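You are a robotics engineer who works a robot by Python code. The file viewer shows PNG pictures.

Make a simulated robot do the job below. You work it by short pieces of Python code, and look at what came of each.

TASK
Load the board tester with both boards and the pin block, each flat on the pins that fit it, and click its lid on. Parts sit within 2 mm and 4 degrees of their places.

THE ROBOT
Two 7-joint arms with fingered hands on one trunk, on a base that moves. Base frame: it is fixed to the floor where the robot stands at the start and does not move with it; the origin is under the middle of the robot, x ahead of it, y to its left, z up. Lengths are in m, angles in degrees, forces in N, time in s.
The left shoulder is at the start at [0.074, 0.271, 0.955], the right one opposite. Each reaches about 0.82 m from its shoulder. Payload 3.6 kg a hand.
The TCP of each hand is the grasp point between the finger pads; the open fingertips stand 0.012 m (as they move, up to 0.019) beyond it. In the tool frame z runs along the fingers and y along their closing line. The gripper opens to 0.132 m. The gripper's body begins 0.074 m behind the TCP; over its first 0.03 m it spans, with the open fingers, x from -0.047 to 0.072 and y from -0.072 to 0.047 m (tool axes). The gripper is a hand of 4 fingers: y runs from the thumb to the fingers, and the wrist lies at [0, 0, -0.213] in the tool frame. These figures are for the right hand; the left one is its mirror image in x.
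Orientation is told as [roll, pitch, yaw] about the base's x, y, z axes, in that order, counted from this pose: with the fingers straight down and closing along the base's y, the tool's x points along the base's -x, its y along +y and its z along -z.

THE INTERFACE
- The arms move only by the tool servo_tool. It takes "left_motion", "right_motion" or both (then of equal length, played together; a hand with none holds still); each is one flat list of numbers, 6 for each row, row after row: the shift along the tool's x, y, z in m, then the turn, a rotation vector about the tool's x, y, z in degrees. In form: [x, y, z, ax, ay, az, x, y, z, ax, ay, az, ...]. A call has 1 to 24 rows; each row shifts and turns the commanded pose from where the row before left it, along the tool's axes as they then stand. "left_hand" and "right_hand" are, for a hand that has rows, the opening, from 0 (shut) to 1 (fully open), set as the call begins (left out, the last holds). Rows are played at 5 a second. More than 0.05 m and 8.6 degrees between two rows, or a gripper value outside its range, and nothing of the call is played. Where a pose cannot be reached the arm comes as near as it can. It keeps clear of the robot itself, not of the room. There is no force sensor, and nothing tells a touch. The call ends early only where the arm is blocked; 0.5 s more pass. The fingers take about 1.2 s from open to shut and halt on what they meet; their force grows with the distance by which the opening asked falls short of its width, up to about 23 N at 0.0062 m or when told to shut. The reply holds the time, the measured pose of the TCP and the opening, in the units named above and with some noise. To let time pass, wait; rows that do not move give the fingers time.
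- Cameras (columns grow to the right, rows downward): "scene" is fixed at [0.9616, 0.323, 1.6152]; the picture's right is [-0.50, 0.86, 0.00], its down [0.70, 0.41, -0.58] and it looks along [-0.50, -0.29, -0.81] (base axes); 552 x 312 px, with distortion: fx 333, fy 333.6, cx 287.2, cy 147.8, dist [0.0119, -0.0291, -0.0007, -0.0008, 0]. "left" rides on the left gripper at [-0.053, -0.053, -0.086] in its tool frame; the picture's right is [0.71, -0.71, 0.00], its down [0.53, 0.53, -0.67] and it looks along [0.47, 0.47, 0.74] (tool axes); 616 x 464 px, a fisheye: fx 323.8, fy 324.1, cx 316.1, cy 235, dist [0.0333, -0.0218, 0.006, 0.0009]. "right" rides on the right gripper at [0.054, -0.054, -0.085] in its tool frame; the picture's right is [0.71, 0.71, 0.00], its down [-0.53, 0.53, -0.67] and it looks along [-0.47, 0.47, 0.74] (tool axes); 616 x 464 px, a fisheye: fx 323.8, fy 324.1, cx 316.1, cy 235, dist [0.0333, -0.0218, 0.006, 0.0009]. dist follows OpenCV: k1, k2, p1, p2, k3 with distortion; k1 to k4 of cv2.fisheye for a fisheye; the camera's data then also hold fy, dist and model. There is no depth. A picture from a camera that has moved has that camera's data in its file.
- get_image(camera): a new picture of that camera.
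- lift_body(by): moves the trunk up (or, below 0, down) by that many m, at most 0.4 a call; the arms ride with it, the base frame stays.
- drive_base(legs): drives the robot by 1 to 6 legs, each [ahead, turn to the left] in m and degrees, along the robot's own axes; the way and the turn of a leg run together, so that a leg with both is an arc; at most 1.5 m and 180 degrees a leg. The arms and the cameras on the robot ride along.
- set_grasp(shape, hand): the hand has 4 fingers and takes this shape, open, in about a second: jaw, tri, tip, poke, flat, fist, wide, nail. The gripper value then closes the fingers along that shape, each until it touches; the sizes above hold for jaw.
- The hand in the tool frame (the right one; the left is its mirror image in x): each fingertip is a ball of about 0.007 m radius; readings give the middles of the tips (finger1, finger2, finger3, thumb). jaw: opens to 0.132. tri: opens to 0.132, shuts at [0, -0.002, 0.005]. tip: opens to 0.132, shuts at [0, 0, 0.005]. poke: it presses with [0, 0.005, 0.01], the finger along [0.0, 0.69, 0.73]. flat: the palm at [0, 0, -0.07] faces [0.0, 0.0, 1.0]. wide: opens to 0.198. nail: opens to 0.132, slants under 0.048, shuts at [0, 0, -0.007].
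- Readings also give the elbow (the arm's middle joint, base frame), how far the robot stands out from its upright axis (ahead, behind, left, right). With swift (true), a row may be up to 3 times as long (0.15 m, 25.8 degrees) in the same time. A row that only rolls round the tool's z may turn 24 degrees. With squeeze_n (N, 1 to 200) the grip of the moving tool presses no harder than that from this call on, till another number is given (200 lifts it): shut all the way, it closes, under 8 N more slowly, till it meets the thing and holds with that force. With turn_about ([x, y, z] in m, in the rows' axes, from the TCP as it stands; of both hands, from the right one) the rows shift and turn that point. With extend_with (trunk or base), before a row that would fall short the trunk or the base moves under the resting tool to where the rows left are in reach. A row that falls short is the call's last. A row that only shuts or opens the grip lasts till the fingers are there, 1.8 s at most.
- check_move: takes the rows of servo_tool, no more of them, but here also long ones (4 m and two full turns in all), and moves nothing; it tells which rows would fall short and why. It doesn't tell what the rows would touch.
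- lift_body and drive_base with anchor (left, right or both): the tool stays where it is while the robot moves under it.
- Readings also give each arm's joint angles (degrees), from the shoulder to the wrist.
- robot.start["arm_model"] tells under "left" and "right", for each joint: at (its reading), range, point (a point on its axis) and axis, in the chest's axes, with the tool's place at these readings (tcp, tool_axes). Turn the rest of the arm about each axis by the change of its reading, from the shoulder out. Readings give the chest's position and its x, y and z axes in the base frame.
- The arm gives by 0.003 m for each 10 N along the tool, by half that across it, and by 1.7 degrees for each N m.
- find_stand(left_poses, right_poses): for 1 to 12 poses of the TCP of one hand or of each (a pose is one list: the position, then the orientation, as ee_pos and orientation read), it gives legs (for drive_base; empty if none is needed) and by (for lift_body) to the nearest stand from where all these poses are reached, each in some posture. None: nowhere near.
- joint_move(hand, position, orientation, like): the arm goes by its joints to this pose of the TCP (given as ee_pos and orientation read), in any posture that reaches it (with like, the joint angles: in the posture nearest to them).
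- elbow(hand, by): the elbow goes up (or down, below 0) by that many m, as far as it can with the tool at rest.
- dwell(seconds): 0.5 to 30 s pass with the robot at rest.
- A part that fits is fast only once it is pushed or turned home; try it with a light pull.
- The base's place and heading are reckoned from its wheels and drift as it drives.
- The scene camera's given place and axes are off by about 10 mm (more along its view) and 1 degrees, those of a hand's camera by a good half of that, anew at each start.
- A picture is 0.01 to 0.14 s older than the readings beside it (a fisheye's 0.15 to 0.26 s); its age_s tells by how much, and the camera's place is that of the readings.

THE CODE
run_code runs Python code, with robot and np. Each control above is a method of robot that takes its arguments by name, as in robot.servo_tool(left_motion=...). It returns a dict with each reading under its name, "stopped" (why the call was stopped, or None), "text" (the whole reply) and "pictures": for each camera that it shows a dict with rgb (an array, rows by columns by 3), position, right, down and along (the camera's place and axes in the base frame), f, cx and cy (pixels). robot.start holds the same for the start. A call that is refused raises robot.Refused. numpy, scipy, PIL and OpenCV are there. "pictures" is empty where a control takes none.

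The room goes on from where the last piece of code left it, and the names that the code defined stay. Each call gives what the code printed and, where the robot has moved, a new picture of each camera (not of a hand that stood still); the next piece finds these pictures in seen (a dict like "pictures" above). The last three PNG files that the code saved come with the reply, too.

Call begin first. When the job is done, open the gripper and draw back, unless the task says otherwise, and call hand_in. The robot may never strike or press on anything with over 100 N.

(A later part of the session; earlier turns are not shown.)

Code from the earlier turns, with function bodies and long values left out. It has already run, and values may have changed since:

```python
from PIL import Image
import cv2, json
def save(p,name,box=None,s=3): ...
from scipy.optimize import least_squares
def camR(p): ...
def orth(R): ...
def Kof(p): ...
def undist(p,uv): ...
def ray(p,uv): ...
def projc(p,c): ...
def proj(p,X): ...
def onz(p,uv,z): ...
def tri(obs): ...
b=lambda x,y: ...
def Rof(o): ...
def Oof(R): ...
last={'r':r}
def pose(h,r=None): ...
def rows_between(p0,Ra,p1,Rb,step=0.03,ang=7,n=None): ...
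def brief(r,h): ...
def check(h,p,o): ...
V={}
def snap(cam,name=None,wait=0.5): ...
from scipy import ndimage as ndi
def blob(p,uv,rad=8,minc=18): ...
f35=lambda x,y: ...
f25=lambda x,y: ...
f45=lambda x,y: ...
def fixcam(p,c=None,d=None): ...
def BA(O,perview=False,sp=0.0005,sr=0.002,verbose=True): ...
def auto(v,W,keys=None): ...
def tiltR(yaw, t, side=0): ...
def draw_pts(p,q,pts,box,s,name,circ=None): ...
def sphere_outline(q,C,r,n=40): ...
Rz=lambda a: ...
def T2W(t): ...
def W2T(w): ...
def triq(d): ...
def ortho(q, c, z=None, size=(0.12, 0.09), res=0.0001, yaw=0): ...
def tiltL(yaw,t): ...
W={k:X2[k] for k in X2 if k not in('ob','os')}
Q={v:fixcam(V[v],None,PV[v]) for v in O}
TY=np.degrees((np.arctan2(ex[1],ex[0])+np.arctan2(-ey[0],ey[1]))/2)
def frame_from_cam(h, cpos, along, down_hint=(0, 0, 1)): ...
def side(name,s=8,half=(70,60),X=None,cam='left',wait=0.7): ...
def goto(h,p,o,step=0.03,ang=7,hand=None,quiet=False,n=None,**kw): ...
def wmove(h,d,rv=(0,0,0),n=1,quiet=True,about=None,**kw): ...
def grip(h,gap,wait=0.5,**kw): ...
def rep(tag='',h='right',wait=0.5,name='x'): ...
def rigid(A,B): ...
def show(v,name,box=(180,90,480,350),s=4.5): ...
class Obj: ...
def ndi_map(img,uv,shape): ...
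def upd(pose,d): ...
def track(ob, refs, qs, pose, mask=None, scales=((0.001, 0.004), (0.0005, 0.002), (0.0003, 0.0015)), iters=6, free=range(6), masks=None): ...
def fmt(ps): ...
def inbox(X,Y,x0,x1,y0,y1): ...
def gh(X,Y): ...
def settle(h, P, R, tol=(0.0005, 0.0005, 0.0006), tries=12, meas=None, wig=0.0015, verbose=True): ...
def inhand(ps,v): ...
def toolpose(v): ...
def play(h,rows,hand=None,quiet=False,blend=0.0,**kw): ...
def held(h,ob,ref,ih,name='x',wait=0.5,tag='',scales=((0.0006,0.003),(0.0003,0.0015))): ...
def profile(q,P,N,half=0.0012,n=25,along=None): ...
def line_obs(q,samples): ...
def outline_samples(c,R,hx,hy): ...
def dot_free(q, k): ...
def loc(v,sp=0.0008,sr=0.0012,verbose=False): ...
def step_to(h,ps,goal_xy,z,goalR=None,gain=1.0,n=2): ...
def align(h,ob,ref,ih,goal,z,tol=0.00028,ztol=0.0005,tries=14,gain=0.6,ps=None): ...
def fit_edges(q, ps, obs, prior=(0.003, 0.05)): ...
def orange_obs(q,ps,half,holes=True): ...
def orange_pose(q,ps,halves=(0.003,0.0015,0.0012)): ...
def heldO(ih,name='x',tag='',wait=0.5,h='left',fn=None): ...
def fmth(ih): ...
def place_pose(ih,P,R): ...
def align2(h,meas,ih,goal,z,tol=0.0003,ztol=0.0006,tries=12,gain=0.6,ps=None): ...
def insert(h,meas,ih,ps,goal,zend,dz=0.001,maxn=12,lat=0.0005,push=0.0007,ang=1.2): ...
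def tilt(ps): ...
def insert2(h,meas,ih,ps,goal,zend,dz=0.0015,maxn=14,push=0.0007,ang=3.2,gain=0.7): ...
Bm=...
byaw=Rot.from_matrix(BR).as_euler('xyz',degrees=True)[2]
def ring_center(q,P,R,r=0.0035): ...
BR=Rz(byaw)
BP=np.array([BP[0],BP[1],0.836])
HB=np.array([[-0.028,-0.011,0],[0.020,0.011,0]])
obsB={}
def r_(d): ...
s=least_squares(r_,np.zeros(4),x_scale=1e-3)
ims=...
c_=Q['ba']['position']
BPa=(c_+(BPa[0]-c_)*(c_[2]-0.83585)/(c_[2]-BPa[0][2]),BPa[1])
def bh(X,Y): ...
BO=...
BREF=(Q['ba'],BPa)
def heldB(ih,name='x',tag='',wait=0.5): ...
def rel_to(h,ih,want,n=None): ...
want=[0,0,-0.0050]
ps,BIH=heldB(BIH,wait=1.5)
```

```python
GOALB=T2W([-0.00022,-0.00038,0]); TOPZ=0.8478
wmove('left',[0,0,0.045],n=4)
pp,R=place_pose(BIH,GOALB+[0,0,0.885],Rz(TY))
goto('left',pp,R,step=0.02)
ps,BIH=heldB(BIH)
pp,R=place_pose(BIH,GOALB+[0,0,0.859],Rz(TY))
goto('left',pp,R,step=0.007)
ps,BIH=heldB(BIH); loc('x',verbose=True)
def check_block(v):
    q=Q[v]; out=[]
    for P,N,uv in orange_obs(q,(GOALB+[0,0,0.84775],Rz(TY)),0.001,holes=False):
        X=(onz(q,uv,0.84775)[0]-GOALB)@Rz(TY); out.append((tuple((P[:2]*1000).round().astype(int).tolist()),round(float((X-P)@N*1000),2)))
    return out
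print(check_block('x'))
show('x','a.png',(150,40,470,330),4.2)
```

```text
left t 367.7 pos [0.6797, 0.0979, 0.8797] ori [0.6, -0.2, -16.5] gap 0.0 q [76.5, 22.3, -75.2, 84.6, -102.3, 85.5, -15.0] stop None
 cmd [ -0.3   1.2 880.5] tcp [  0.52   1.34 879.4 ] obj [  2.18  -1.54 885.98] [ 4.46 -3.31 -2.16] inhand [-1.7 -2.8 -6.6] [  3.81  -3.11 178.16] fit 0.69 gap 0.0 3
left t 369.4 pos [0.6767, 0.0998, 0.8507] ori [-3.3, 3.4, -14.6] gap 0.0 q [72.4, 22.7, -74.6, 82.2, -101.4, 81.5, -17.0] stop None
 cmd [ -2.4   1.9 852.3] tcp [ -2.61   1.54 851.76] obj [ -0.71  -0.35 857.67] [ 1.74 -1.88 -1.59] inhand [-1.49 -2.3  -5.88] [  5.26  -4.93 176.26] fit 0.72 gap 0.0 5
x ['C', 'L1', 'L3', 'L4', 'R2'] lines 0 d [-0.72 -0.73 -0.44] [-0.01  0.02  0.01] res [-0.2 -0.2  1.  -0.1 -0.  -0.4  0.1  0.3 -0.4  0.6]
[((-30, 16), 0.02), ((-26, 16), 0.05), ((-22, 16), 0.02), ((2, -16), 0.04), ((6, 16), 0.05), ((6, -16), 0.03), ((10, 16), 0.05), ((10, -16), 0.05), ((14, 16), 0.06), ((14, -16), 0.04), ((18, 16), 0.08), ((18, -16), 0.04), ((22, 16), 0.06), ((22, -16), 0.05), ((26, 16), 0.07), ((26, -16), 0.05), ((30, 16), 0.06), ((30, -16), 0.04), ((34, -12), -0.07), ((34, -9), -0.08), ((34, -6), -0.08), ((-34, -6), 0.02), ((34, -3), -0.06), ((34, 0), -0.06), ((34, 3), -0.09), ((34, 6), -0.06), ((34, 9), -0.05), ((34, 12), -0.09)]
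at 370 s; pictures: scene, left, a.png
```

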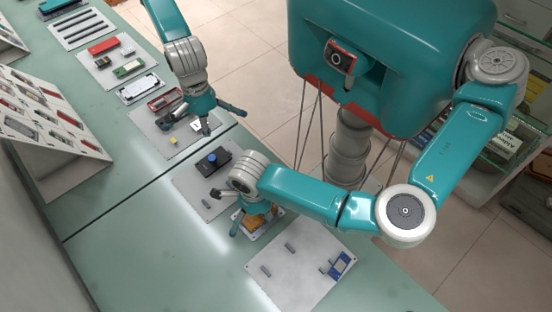

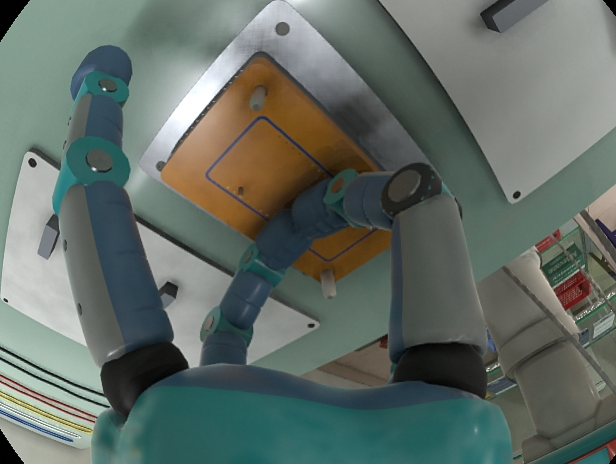

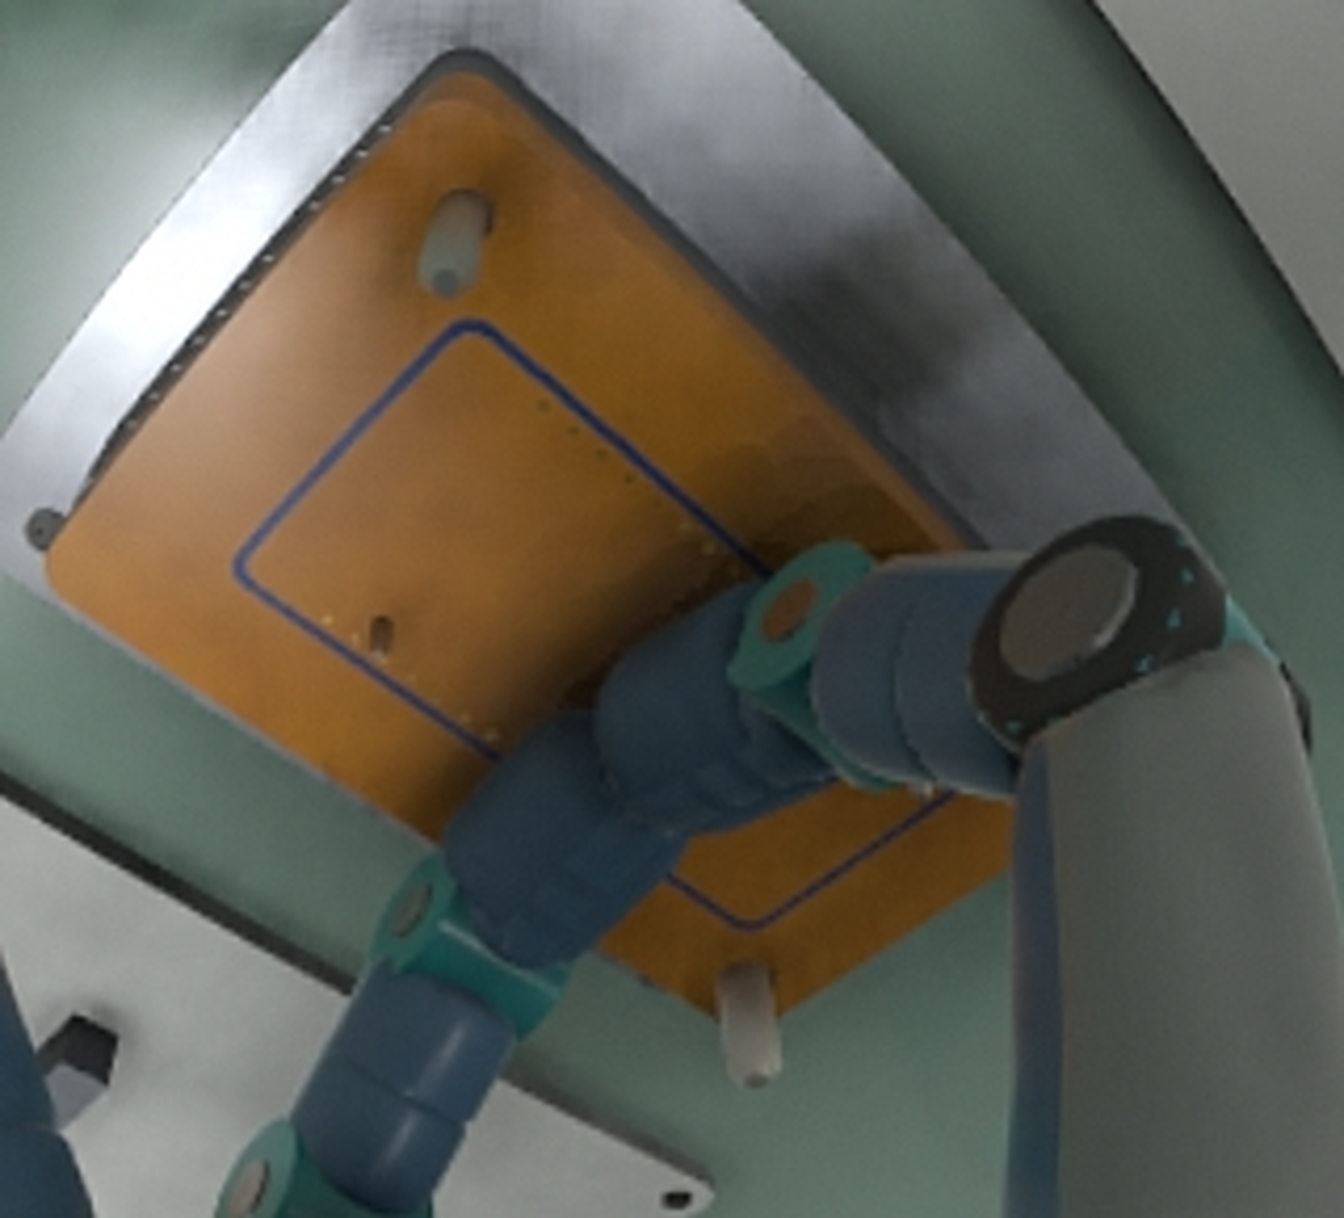

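```python
goto('left',T2W([0,0,0.905]),[0,0,TY],step=0.015,quiet=True)
grip('left',0.132)
goto('left',T2W([-0.046,0.215,0.895]),[0,0,TY],quiet=True)
snap('left','c0',0.7); loc('c0',verbose=True); save(V['c0'],'a.png',(150,0,500,300),3.5)
goto('left',T2W([-0.046,0.215,0.895]),[0,0,TY+90],quiet=True)
snap('left','c1',0.7); loc('c1',verbose=True); save(V['c1'],'b.png',(150,0,500,300),3.5)
goto('left',T2W([-0.046,0.215,0.895]),[0,0,TY+180],quiet=True)
snap('left','c2',0.7); loc('c2',verbose=True); save(V['c2'],'c.png',(150,0,500,300),3.5)
```

```text
gap 0.1307 [[-0.0957, 0.0, -0.0093], [-0.0002, 0.0728, 0.0049], [0.0935, 0.0003, -0.0072], [-0.0003, -0.0734, 0.005]]
c0 ['L1', 'L2', 'L4'] lines 0 d [ 0.28 -0.09 -0.88] [ 0.01 -0.06  0.05] res [-0.6  0.1  1.  -0.3 -0.5  0.1]
c1 ['D', 'L1', 'L2', 'L3', 'R1'] lines 0 d [-0.16  0.68  0.65] [0.02 0.01 0.04] res [ 0.2 -0.2 -0.3  0.1 -0.1  0.2  0.1 -0.   0.4 -0.1]
c2 ['B', 'D', 'L2', 'L3', 'R1'] lines 0 d [0.15 0.91 0.21] [ 0.05 -0.04  0.12] res [ 0.5  0.4  0.6  0.2 -0.5 -0.4  0.1  0.3  0.1 -0.9]
at 383 s; pictures: scene, left, a.png, b.png, c.png
```

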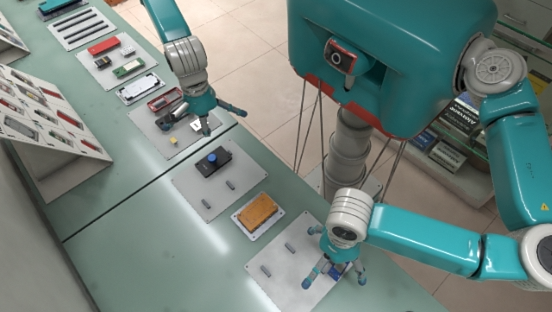

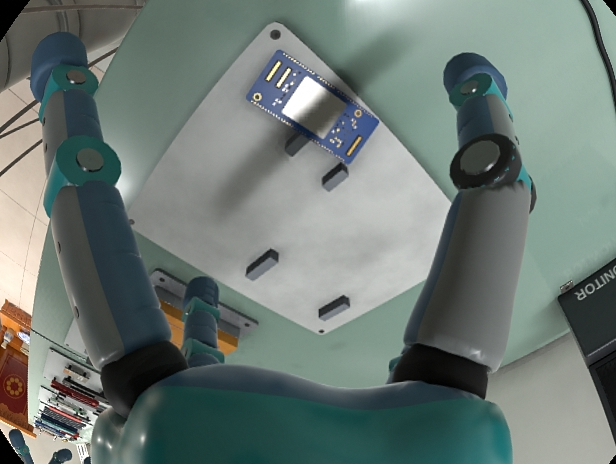

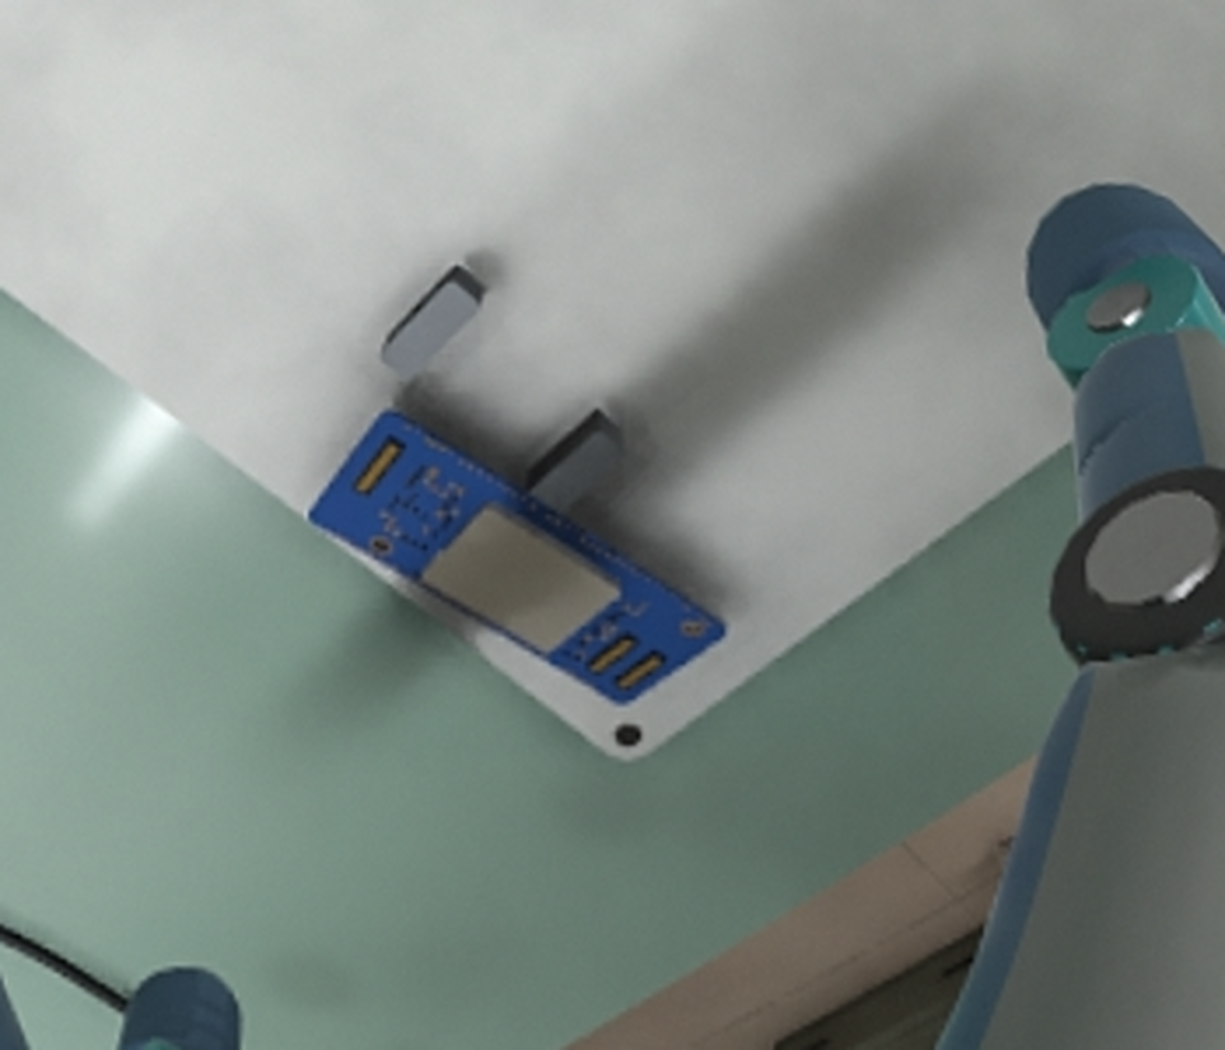

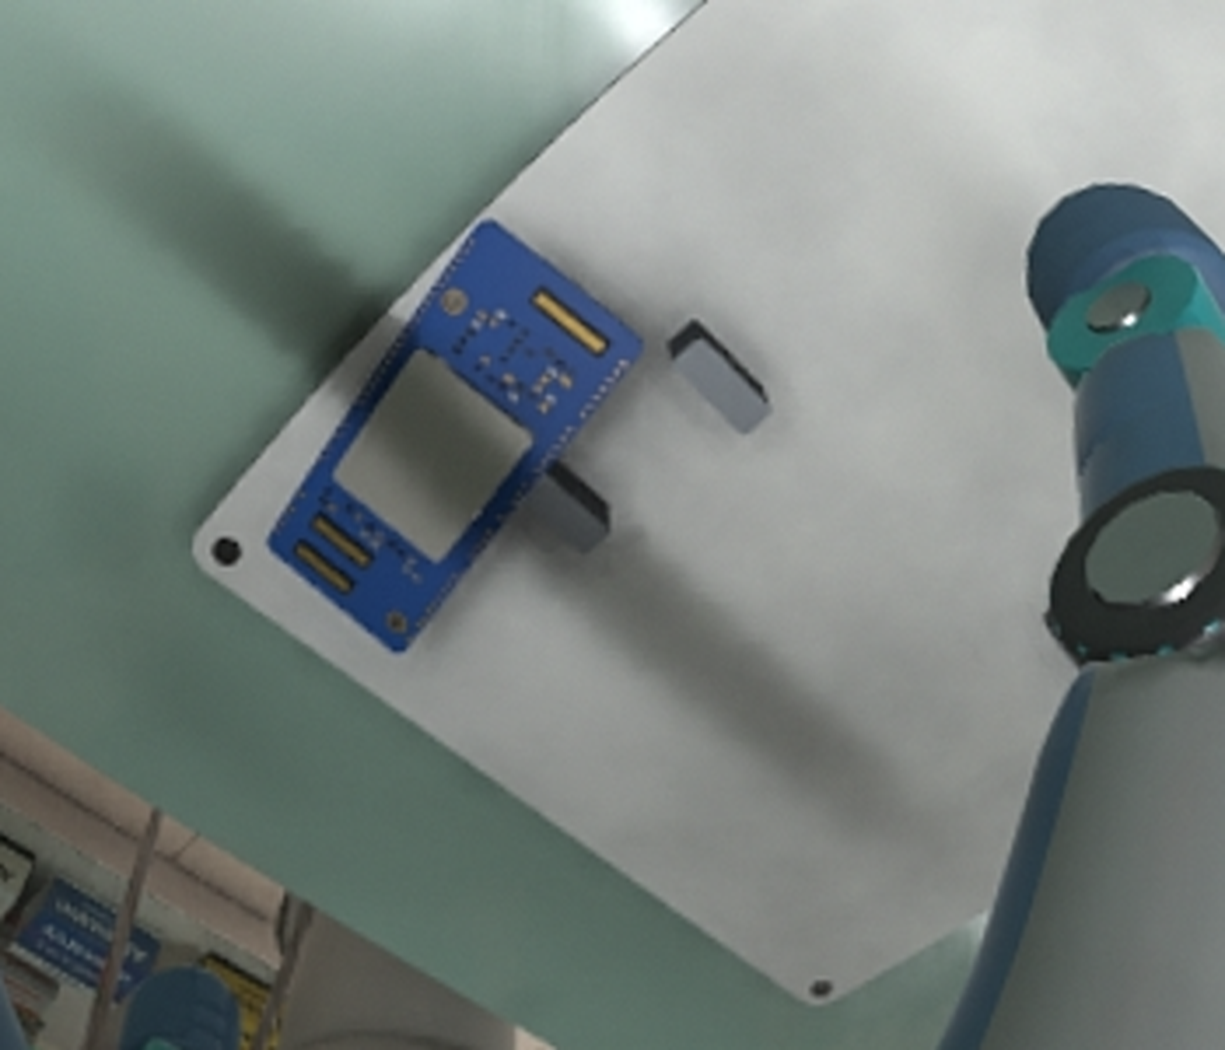

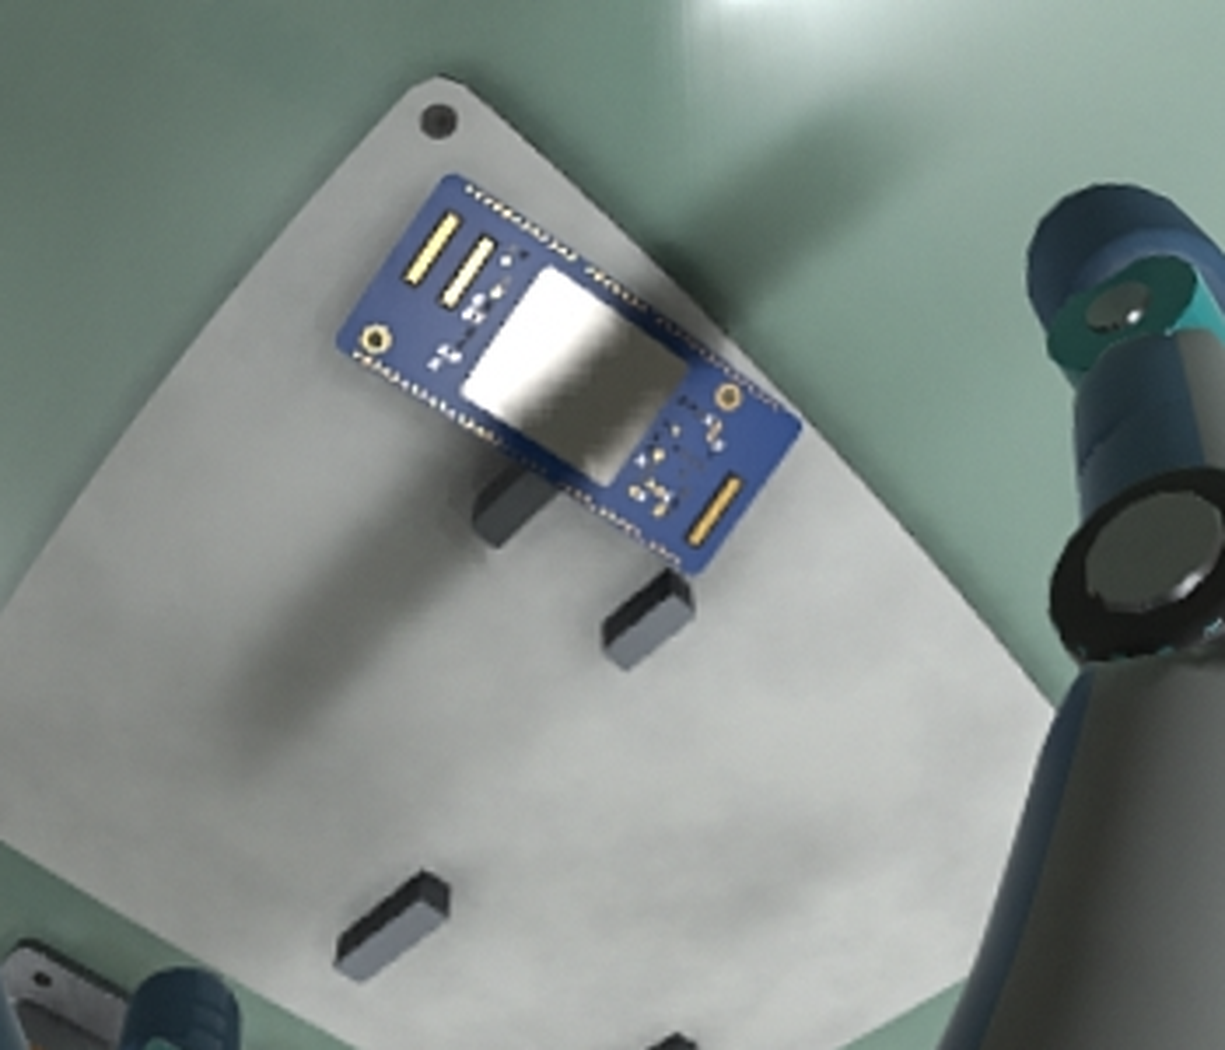

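```python
F2={}
for n,d in {'bN':{'c0':f35(693,628),'c1':f35(397,622),'c2':f35(376,339)},'bF':{'c0':f35(380,546),'c1':f35(454,301),'c2':f35(728,397)},
'b NR':{'c0':f35(725,631),'c1':f35(401,652),'c2':f35(338,345)},'b NL':{'c0':f35(622,703),'c1':f35(270,543),'c2':f35(450,175)},
'b FR':{'c0':f35(390,410),'c1':f35(642,343),'c2':f35(693,573)},'b FL':{'c0':f35(309,515),'c1':f35(488,220),'c2':f35(801,424)},
'bar1 R near':{'c1':f35(588,552),'c2':f35(474,519)},'bar1 R far':{'c1':f35(609,531),'c2':f35(498,548)},
'bar2 R near':{'c1':f35(748,433),'c2':f35(603,640)},'bar2 R far':{'c1':f35(771,409),'c2':f35(626,668)},'bar2 L far':{'c1':f35(697,338),'c2':f35(694,612),'c0':f35(382,350)},
}.items():
    X,e=triq(d); F2[n]=X; print(n,W2T(X),e)
BP2,BR2=rigid(list(Bm.values()),[F2[k] for k in Bm]); print(fmt((BP2,BR2)))
ps,e=track(BO,[BREF,(Q['b0'],(BP,BR)),(Q['b2'],(BP,BR))],[Q['c0'],Q['c1'],Q['c2']],(BP2,BR2)); print(fmt(ps),e); BP2,BR2=ps
ims=[ortho(Q[v],T2W([-0.046,0.22,0.8252]),None,(0.12,0.08),0.00016,TY) for v in ('c0','c1','c2')]
Image.fromarray(np.hstack(ims)).save('b.png')
print(W2T(W['L2']))
```

```text
bN [-0.08    0.2167  0.8348] [0.0, 0.0001, 0.0001]
bF [-0.0354  0.2444  0.828 ] [0.0003, 0.0001, 0.0003]
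b NR [-0.0835  0.2129  0.836 ] [0.0001, 0.0001, 0.0001]
b NL [-0.0876  0.2397  0.8264] [0.0001, 0.0001, 0.0001]
b FR [-0.0198  0.2222  0.8349] [0.0002, 0.0002, 0.0001]
b FL [-0.0235  0.2492  0.8258] [0.0002, 0.0003, 0.0003]
bar1 R near [-0.0498  0.2033  0.8326] [0.0007, 0.0007]
bar1 R far [-0.0443  0.2036  0.8345] [0.0, 0.0]
bar2 R near [-0.0187  0.2006  0.8308] [0.0009, 0.0009]
bar2 R far [-0.0133  0.2013  0.8333] [0.0001, 0.0001]
bar2 L far [-0.0134  0.2167  0.833 ] [0.0004, 0.0001, 0.0003]
[-53.64 231.04 830.97] [-18.56   0.52   8.34]
[-53.8  231.27 831.17] [-18.57   0.3    8.54] 0.30326327681541443
[-0.0942  0.2442  0.826 ]
at 383 s; pictures: b.png
```

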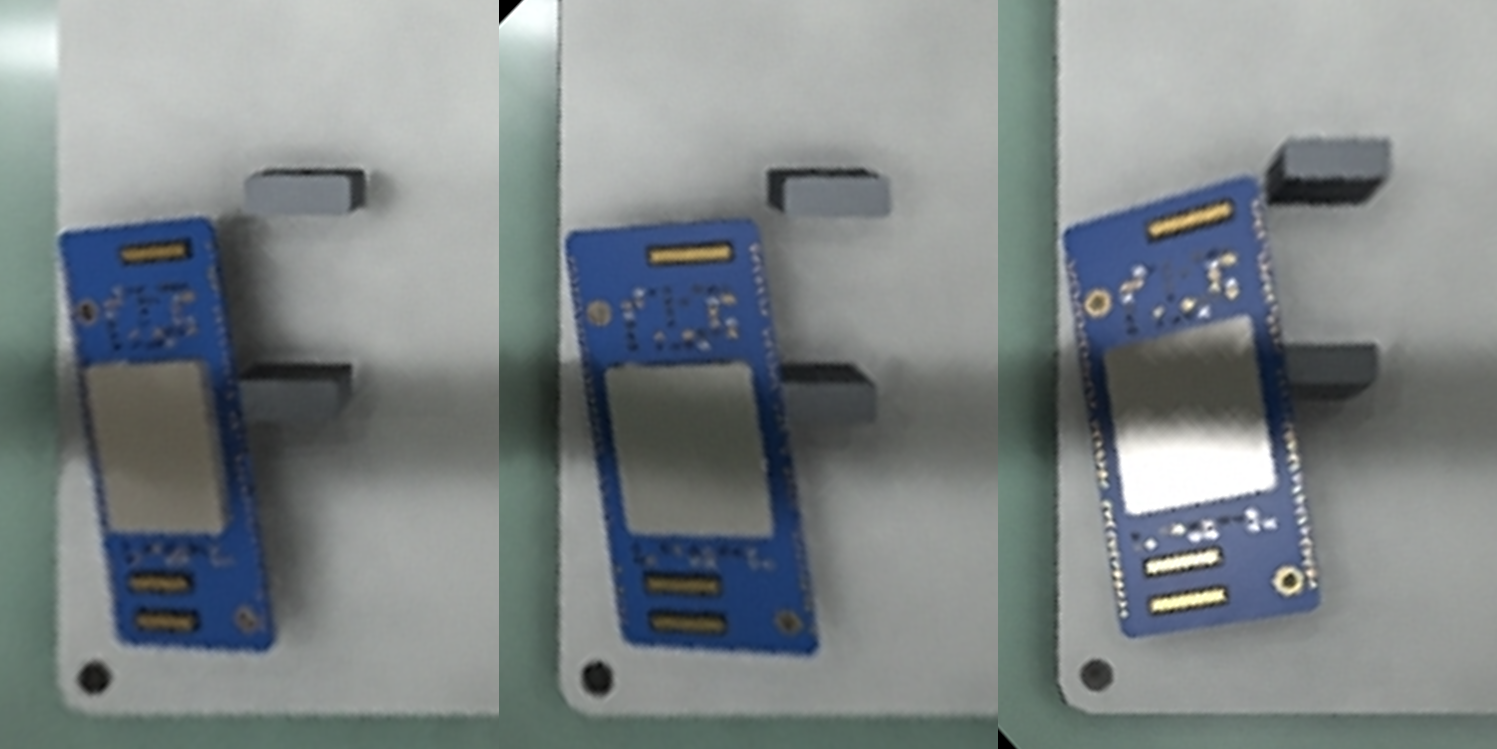

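```python
byaw2=np.degrees(np.arctan2(BR2[1,0],BR2[0,0])); Rb2=Rof([0,0,byaw2+90])
Pp=BP2+BR2@np.array([0,-0.002,-0.00055]); print(W2T(Pp))
goto('left',[Pp[0],Pp[1],0.895],Rb2,quiet=True)
r=robot.set_grasp(shape='tip',hand='left'); last['r']=r
grip('left',0.078)
goto('left',[Pp[0],Pp[1],0.850],Rb2,step=0.012)
snap('left','c3',0.7); loc('c3',verbose=True); print(fmt(toolpose('c3')))
BO2=Obj((0.068,0.032),hfun=lambda X,Y:cv2.dilate(bh(X,Y),np.ones((5,5))))
ps,e=track(BO2,[(Q['c1'],(BP2,BR2))],[Q['c3']],(BP2,BR2)); print(fmt(ps),e); BIH=inhand(ps,'c3'); BREF2=(Q['c3'],ps)
show('c3','a.png',(150,60,500,340),3.8)
```

```text
[-0.0535  0.2292  0.8313]
gap 0.0779 [[-0.0911, 0.0, -0.0063], [-0.0005, 0.0449, 0.0055], [0.0928, -0.0001, -0.0062], [0.0, -0.0467, 0.0047]]
left t 390.3 pos [0.6934, 0.3328, 0.8511] ori [0.3, -0.2, 82.3] gap 0.0779 q [56.6, 60.4, -68.7, 114.0, -106.4, 81.1, 72.2] stop None
c3 ['D', 'L1', 'L2', 'R3'] lines 0 d [ 0.5  -0.12  0.52] [-0.05 -0.02  0.01] res [ 0.1 -0.2 -0.  -0.3 -0.   0.1  0.3  0.6]
[-54.14 230.48 851.53] [179.73   0.34 -81.44]
[-53.66 231.14 831.3 ] [-18.73   0.5    8.32] 0.21796497702598572
at 391 s; pictures: scene, left, a.png
```

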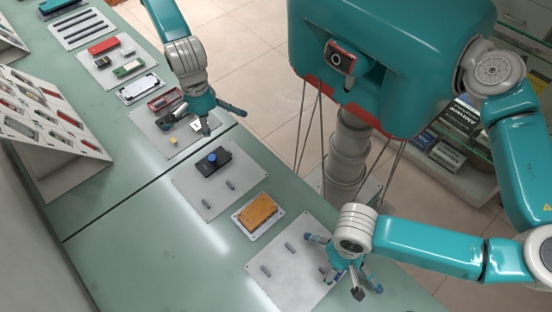

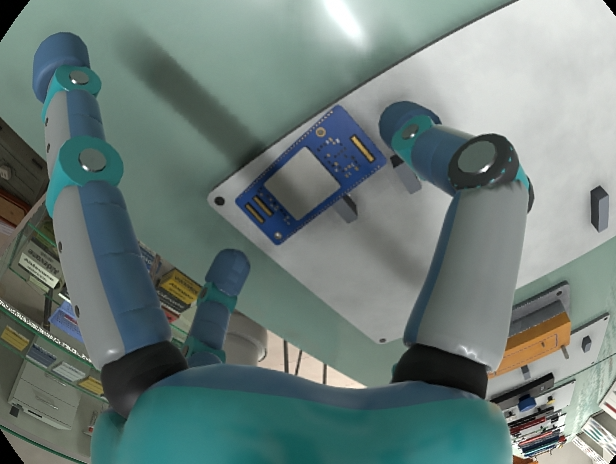

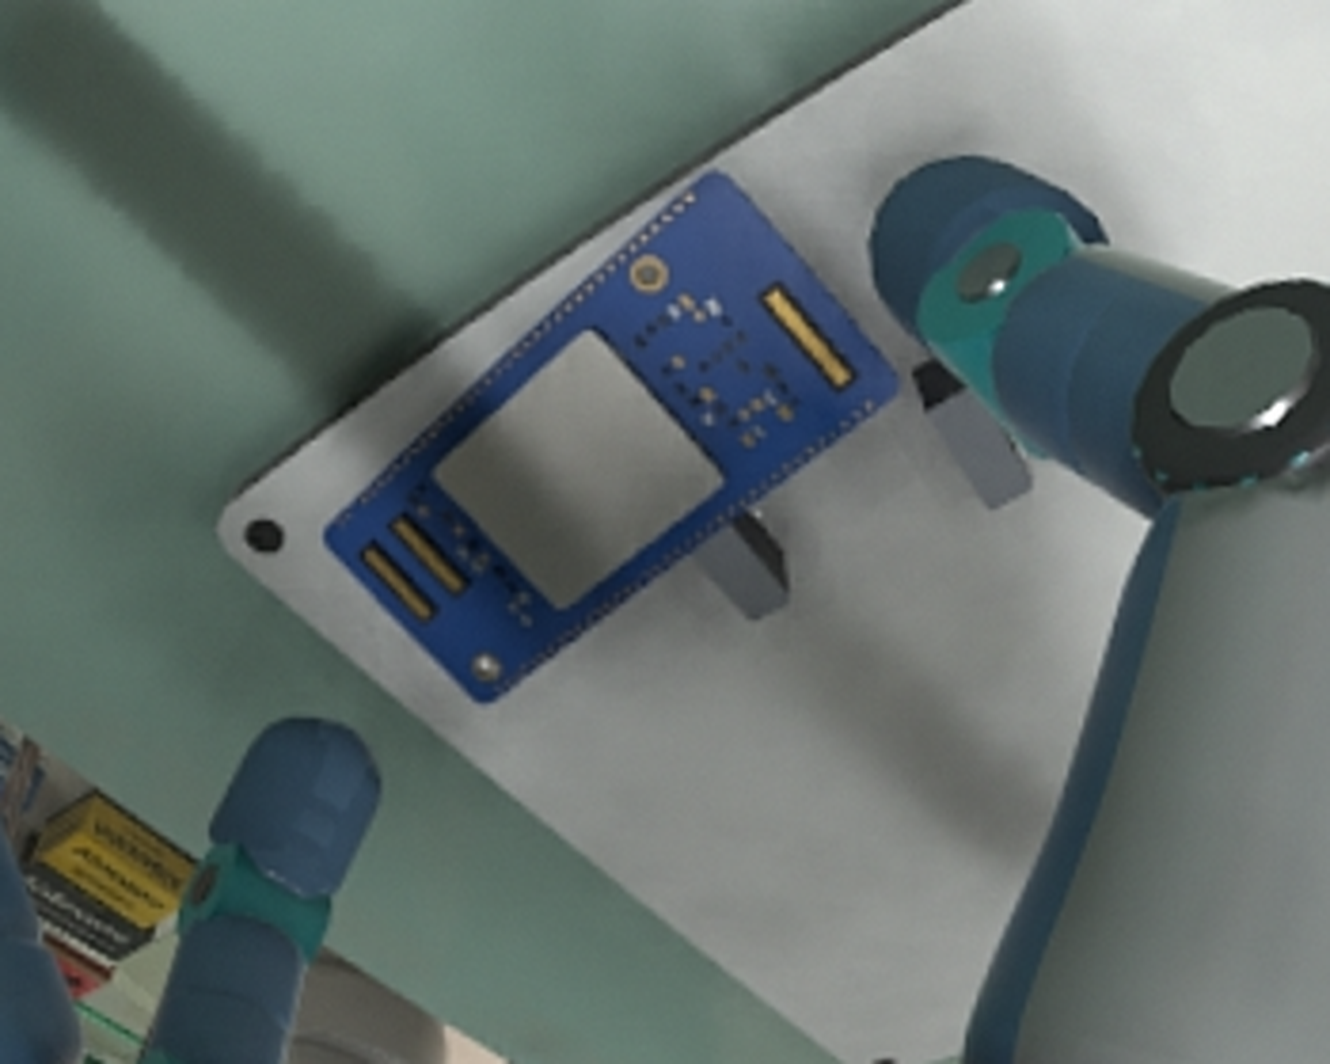

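```python
BO2.M=~inbox(BO2.X,BO2.Y,27,40,-20,9)&~inbox(BO2.X,BO2.Y,-40,-29,-9,9)
def heldB2(ih,name='x',tag='',wait=0.5): return held('left',BO2,BREF2,ih,name=name,tag=tag,wait=wait)
def servo_in(h,meas,ih,local,want,tol,tries=10):
    local=np.array(local); want=np.array(want)
    for i in range(tries):
        e=ih[0]+ih[1]@local-want
        if i>0 and (np.abs(e)<tol).all(): print('ok',e*1000); return ps,ih,True
        big=np.linalg.norm(e)>0.003
        d=e-(np.array([0,0,0.001]) if big else 0.3*e); n=max(1,int(np.linalg.norm(d)/0.003))
        play(h,[list(d/n)+[0,0,0]]*n,quiet=True)
        ps,ih=meas((ih[0]-d,ih[1]))
    print('not ok',(ih[0]+ih[1]@local-want)*1000)
    return ps,ih,False
ps,BIH,ok=servo_in('left',heldB2,BIH,[0,-0.002,-0.00055],[0,-0.0005,0.0056],[0.0008,0.001,0.0005])
show('x','a.png',(150,60,500,340),3.8)
```

```text
cmd [-53.1 227.6 836.5] tcp [-54.01 228.26 837.44] obj [-53.65 231.19 831.39] [-18.95   0.47   8.37] inhand [-2.81 -0.83  6.06] [-19.28   0.15  89.79] fit 0.15 gap 0.0779 4
ok [-0.7451 -0.3218  0.3211]
at 393 s; pictures: scene, left, a.png
```

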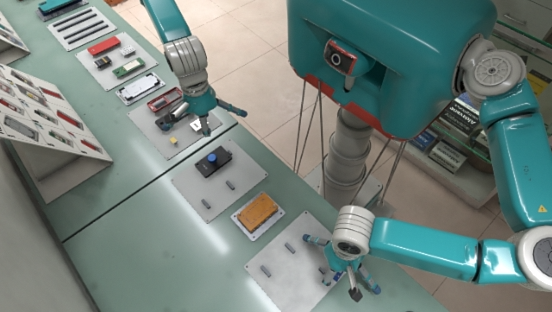

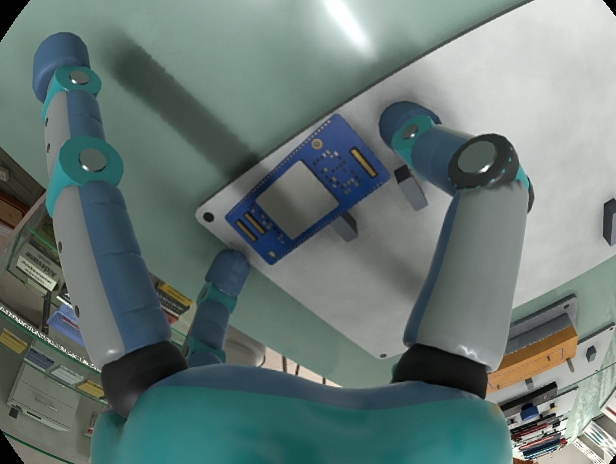

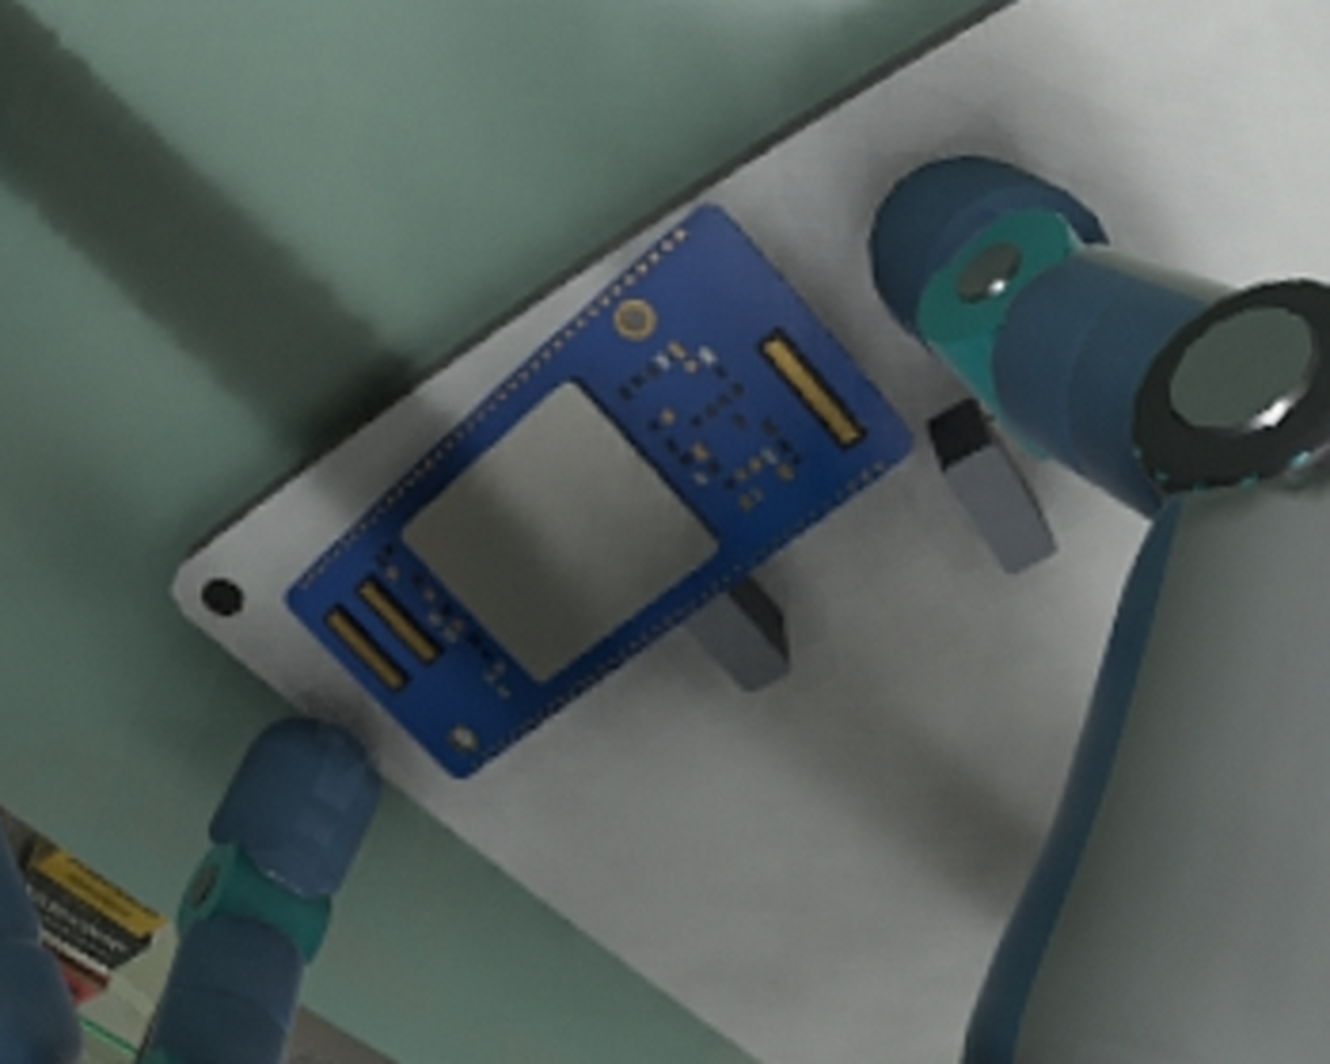

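```python
grip('left',0,squeeze_n=4,wait=1.0)
ps,BIH=heldB2(BIH)
wmove('left',[0,0,0.005],n=4)
ps,BIH=heldB2(BIH)
ps,BIH=heldB2(BIH,wait=1.5)
print(last['r']['left_fingertips'])
show('x','a.png',(150,60,500,340),3.8)
```

```text
gap 0.0612 [[-0.0847, 0.0001, -0.0006], [0.0003, 0.0371, 0.0045], [0.0854, 0.0006, -0.0009], [0.0002, -0.0361, 0.0051]]
 cmd [-53.1 227.6 836.5] tcp [-54.19 228.45 838.16] obj [-54.39 231.13 831.07] [-18.99   0.57   8.3 ] inhand [-2.64 -0.24  7.1 ] [-19.26   0.24  89.66] fit 0.14 gap 0.0612 3
 cmd [-53.1 227.6 841.5] tcp [-53.81 228.57 841.81] obj [-53.09 230.66 832.67] [-16.96   9.86   4.26] inhand [-1.91 -1.06  9.15] [-17.21   9.64  85.55] fit 0.57 gap 0.053 3
 cmd [-53.1 227.6 841.5] tcp [-53.89 228.54 841.92] obj [-52.57 230.86 833.27] [-14.23   9.38   4.61] inhand [-2.06 -1.69  8.66] [-14.48   9.16  85.92] fit 0.57 gap 0.0522 3
[[-0.0829, -0.0002, 0.0005], [0.0002, 0.0323, 0.0048], [0.0827, 0.0001, -0.0004], [0.0006, -0.0319, 0.0054]]
at 399 s; pictures: scene, left, a.png
```

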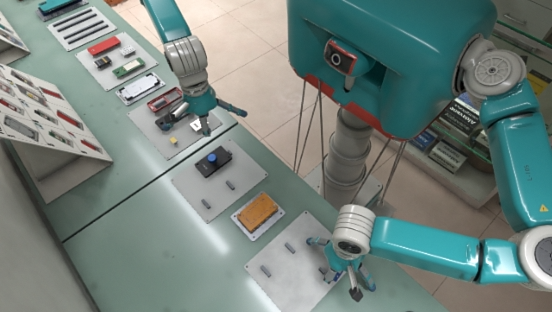

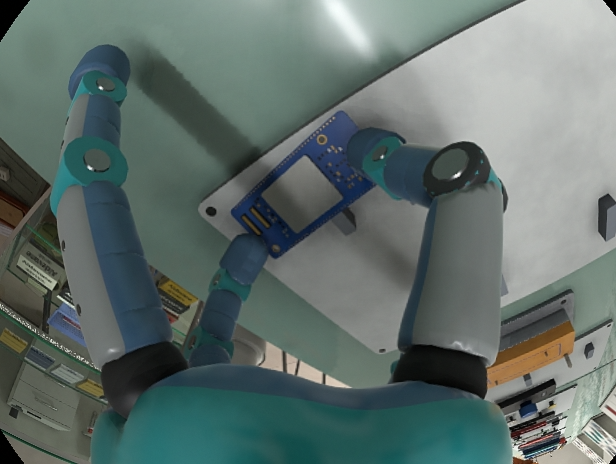

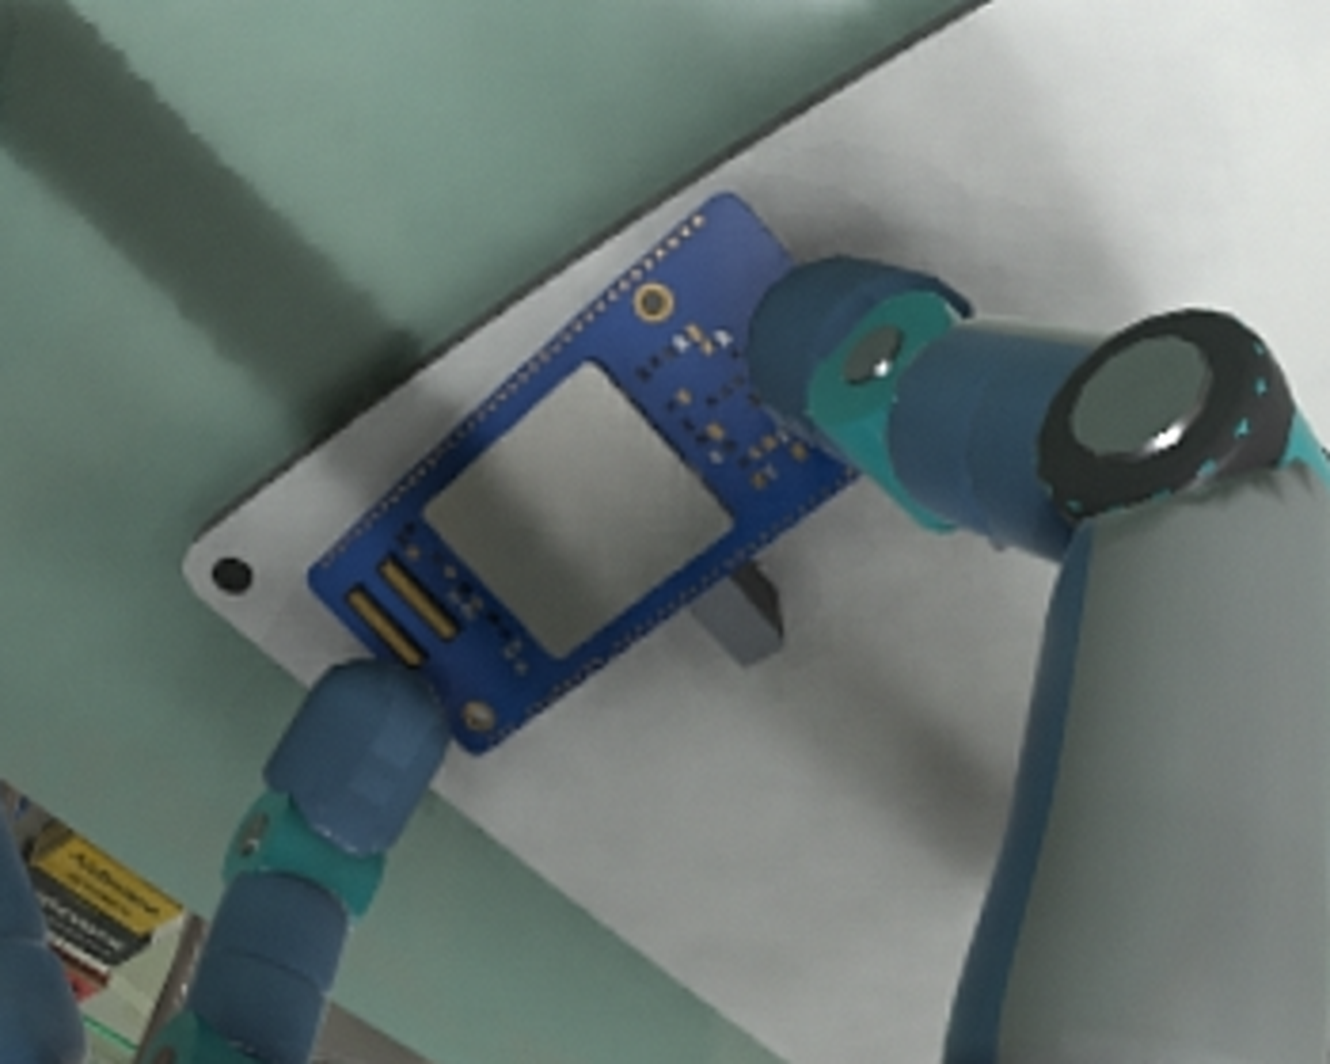

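```python
V['slip']=V['x']; Q['slip']=Q['x']
grip('left',0.080)
snap('left','c4'); loc('c4'); ps,e=track(BO2,[BREF2],[Q['c4']],(BP2,BR2)); print(fmt(ps),e); BIH=inhand(ps,'c4')
ps_,e=track(BO2,[BREF2],[Q['slip']],ps,mask=BO2.X<0.016); print('during slip',fmt(ps_),e,fmth(inhand(ps_,'slip')))
show('c4','a.png',(150,60,500,340),3.8)
```

```text
gap 0.0802 [[-0.0962, 0.0004, -0.009], [0.0003, 0.0469, 0.006], [0.0964, 0.0, -0.0093], [-0.0003, -0.0472, 0.005]]
[-51.91 230.14 831.42] [-19.8    0.35   8.14] 0.14326518774032593
during slip [-52.4  230.09 831.41] [-19.13   1.03   8.1 ] 0.1487654596567154 inhand [-1.26 -1.75 10.51] [-19.4    0.83  89.44]
at 401 s; pictures: scene, left, a.png
```

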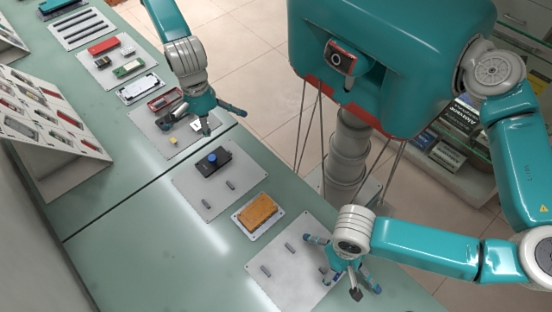

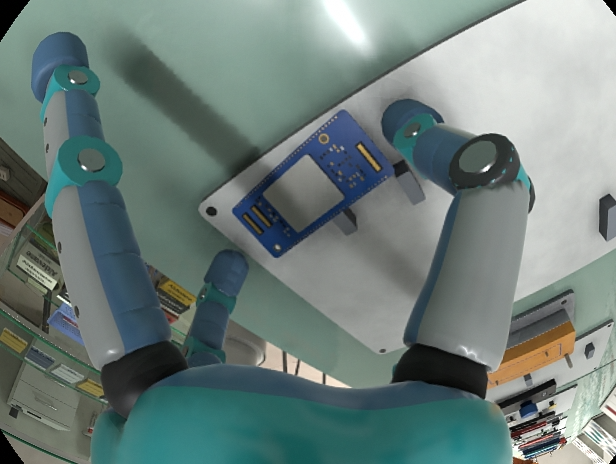

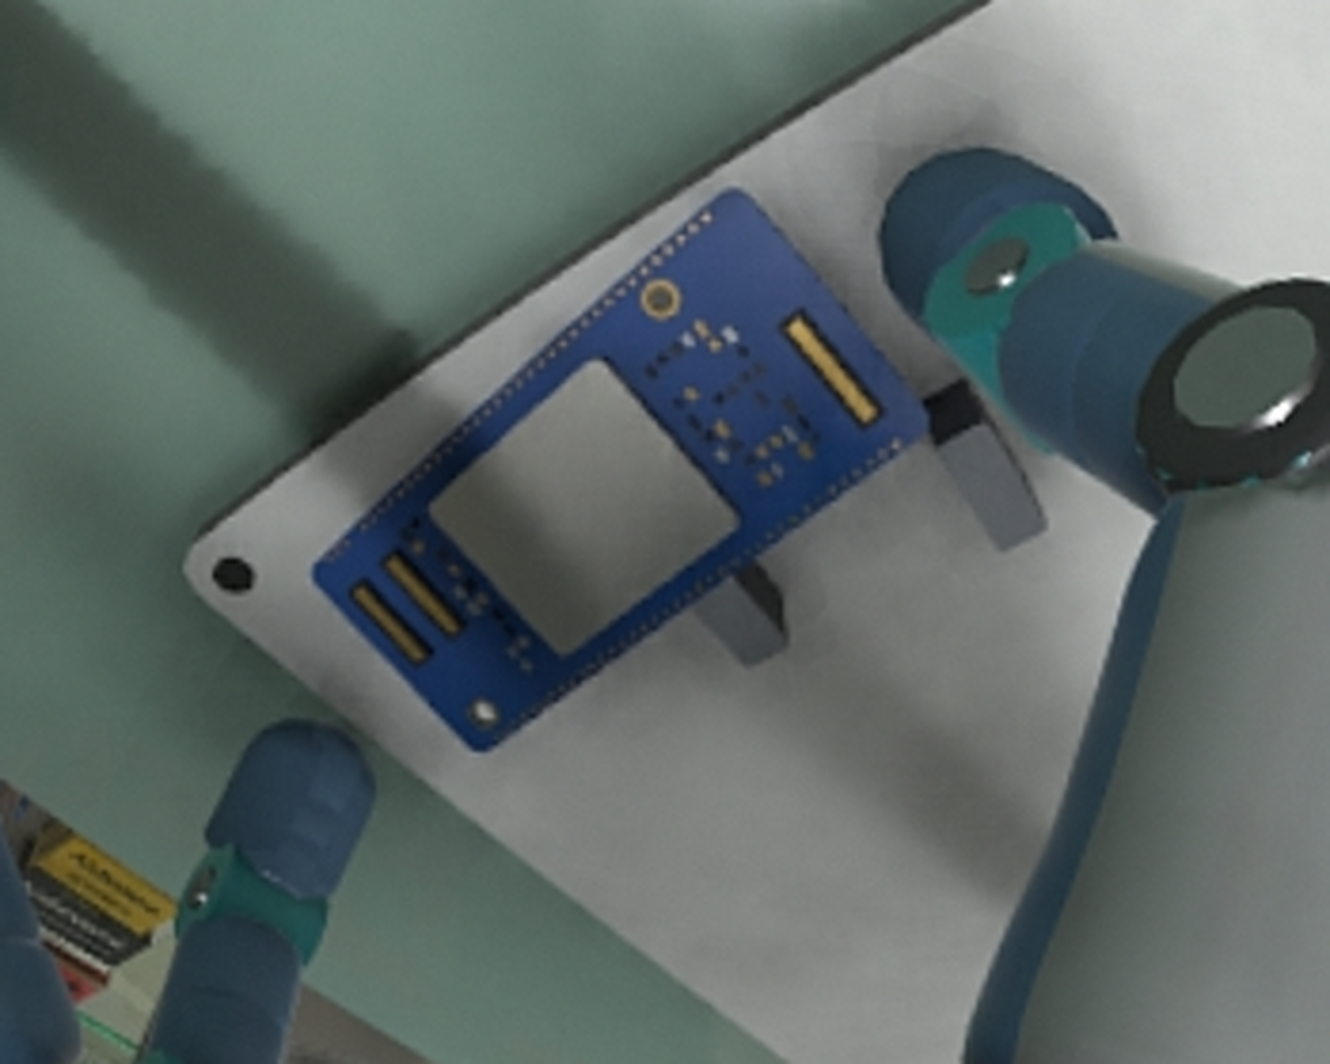

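```python
BO2.M=(BO2.X<0.019)|(BO2.Y>0.009); BO2.M&=~inbox(BO2.X,BO2.Y,-40,-27,-17,3)
grip('left',0.076)
ps,BIH,ok=servo_in('left',heldB2,BIH,[0,-0.0075,-0.00055],[0,0,0.0029],[0.0008,0.001,0.0005])
print(last['r']['left_fingertips'])
show('x','a.png',(150,60,500,340),3.8)
```

```text
gap 0.0761 [[-0.0918, -0.0004, -0.0056], [0.0004, 0.0445, 0.0051], [0.092, 0.0, -0.0064], [0.0003, -0.045, 0.0051]]
 cmd [-49.7 222.1 837.3] tcp [-50.61 223.53 837.91] obj [-52.01 230.19 831.34] [-20.     0.51   8.08] inhand [-6.76  0.35  6.6 ] [-20.28   0.28  89.38] fit 0.15 gap 0.0761 3
 cmd [-49.9 221.7 836.2] tcp [-51.05 223.17 836.9 ] obj [-51.77 230.22 831.56] [-19.9    0.4    8.04] inhand [-7.05 -0.37  5.38] [-20.21   0.15  89.44] fit 0.16 gap 0.0761 3
ok [ 0.173  -0.3032  0.406 ]
[[-0.0918, -0.0004, -0.0056], [0.0004, 0.0445, 0.0051], [0.092, 0.0, -0.0064], [0.0003, -0.045, 0.0051]]
at 404 s; pictures: scene, left, a.png
```

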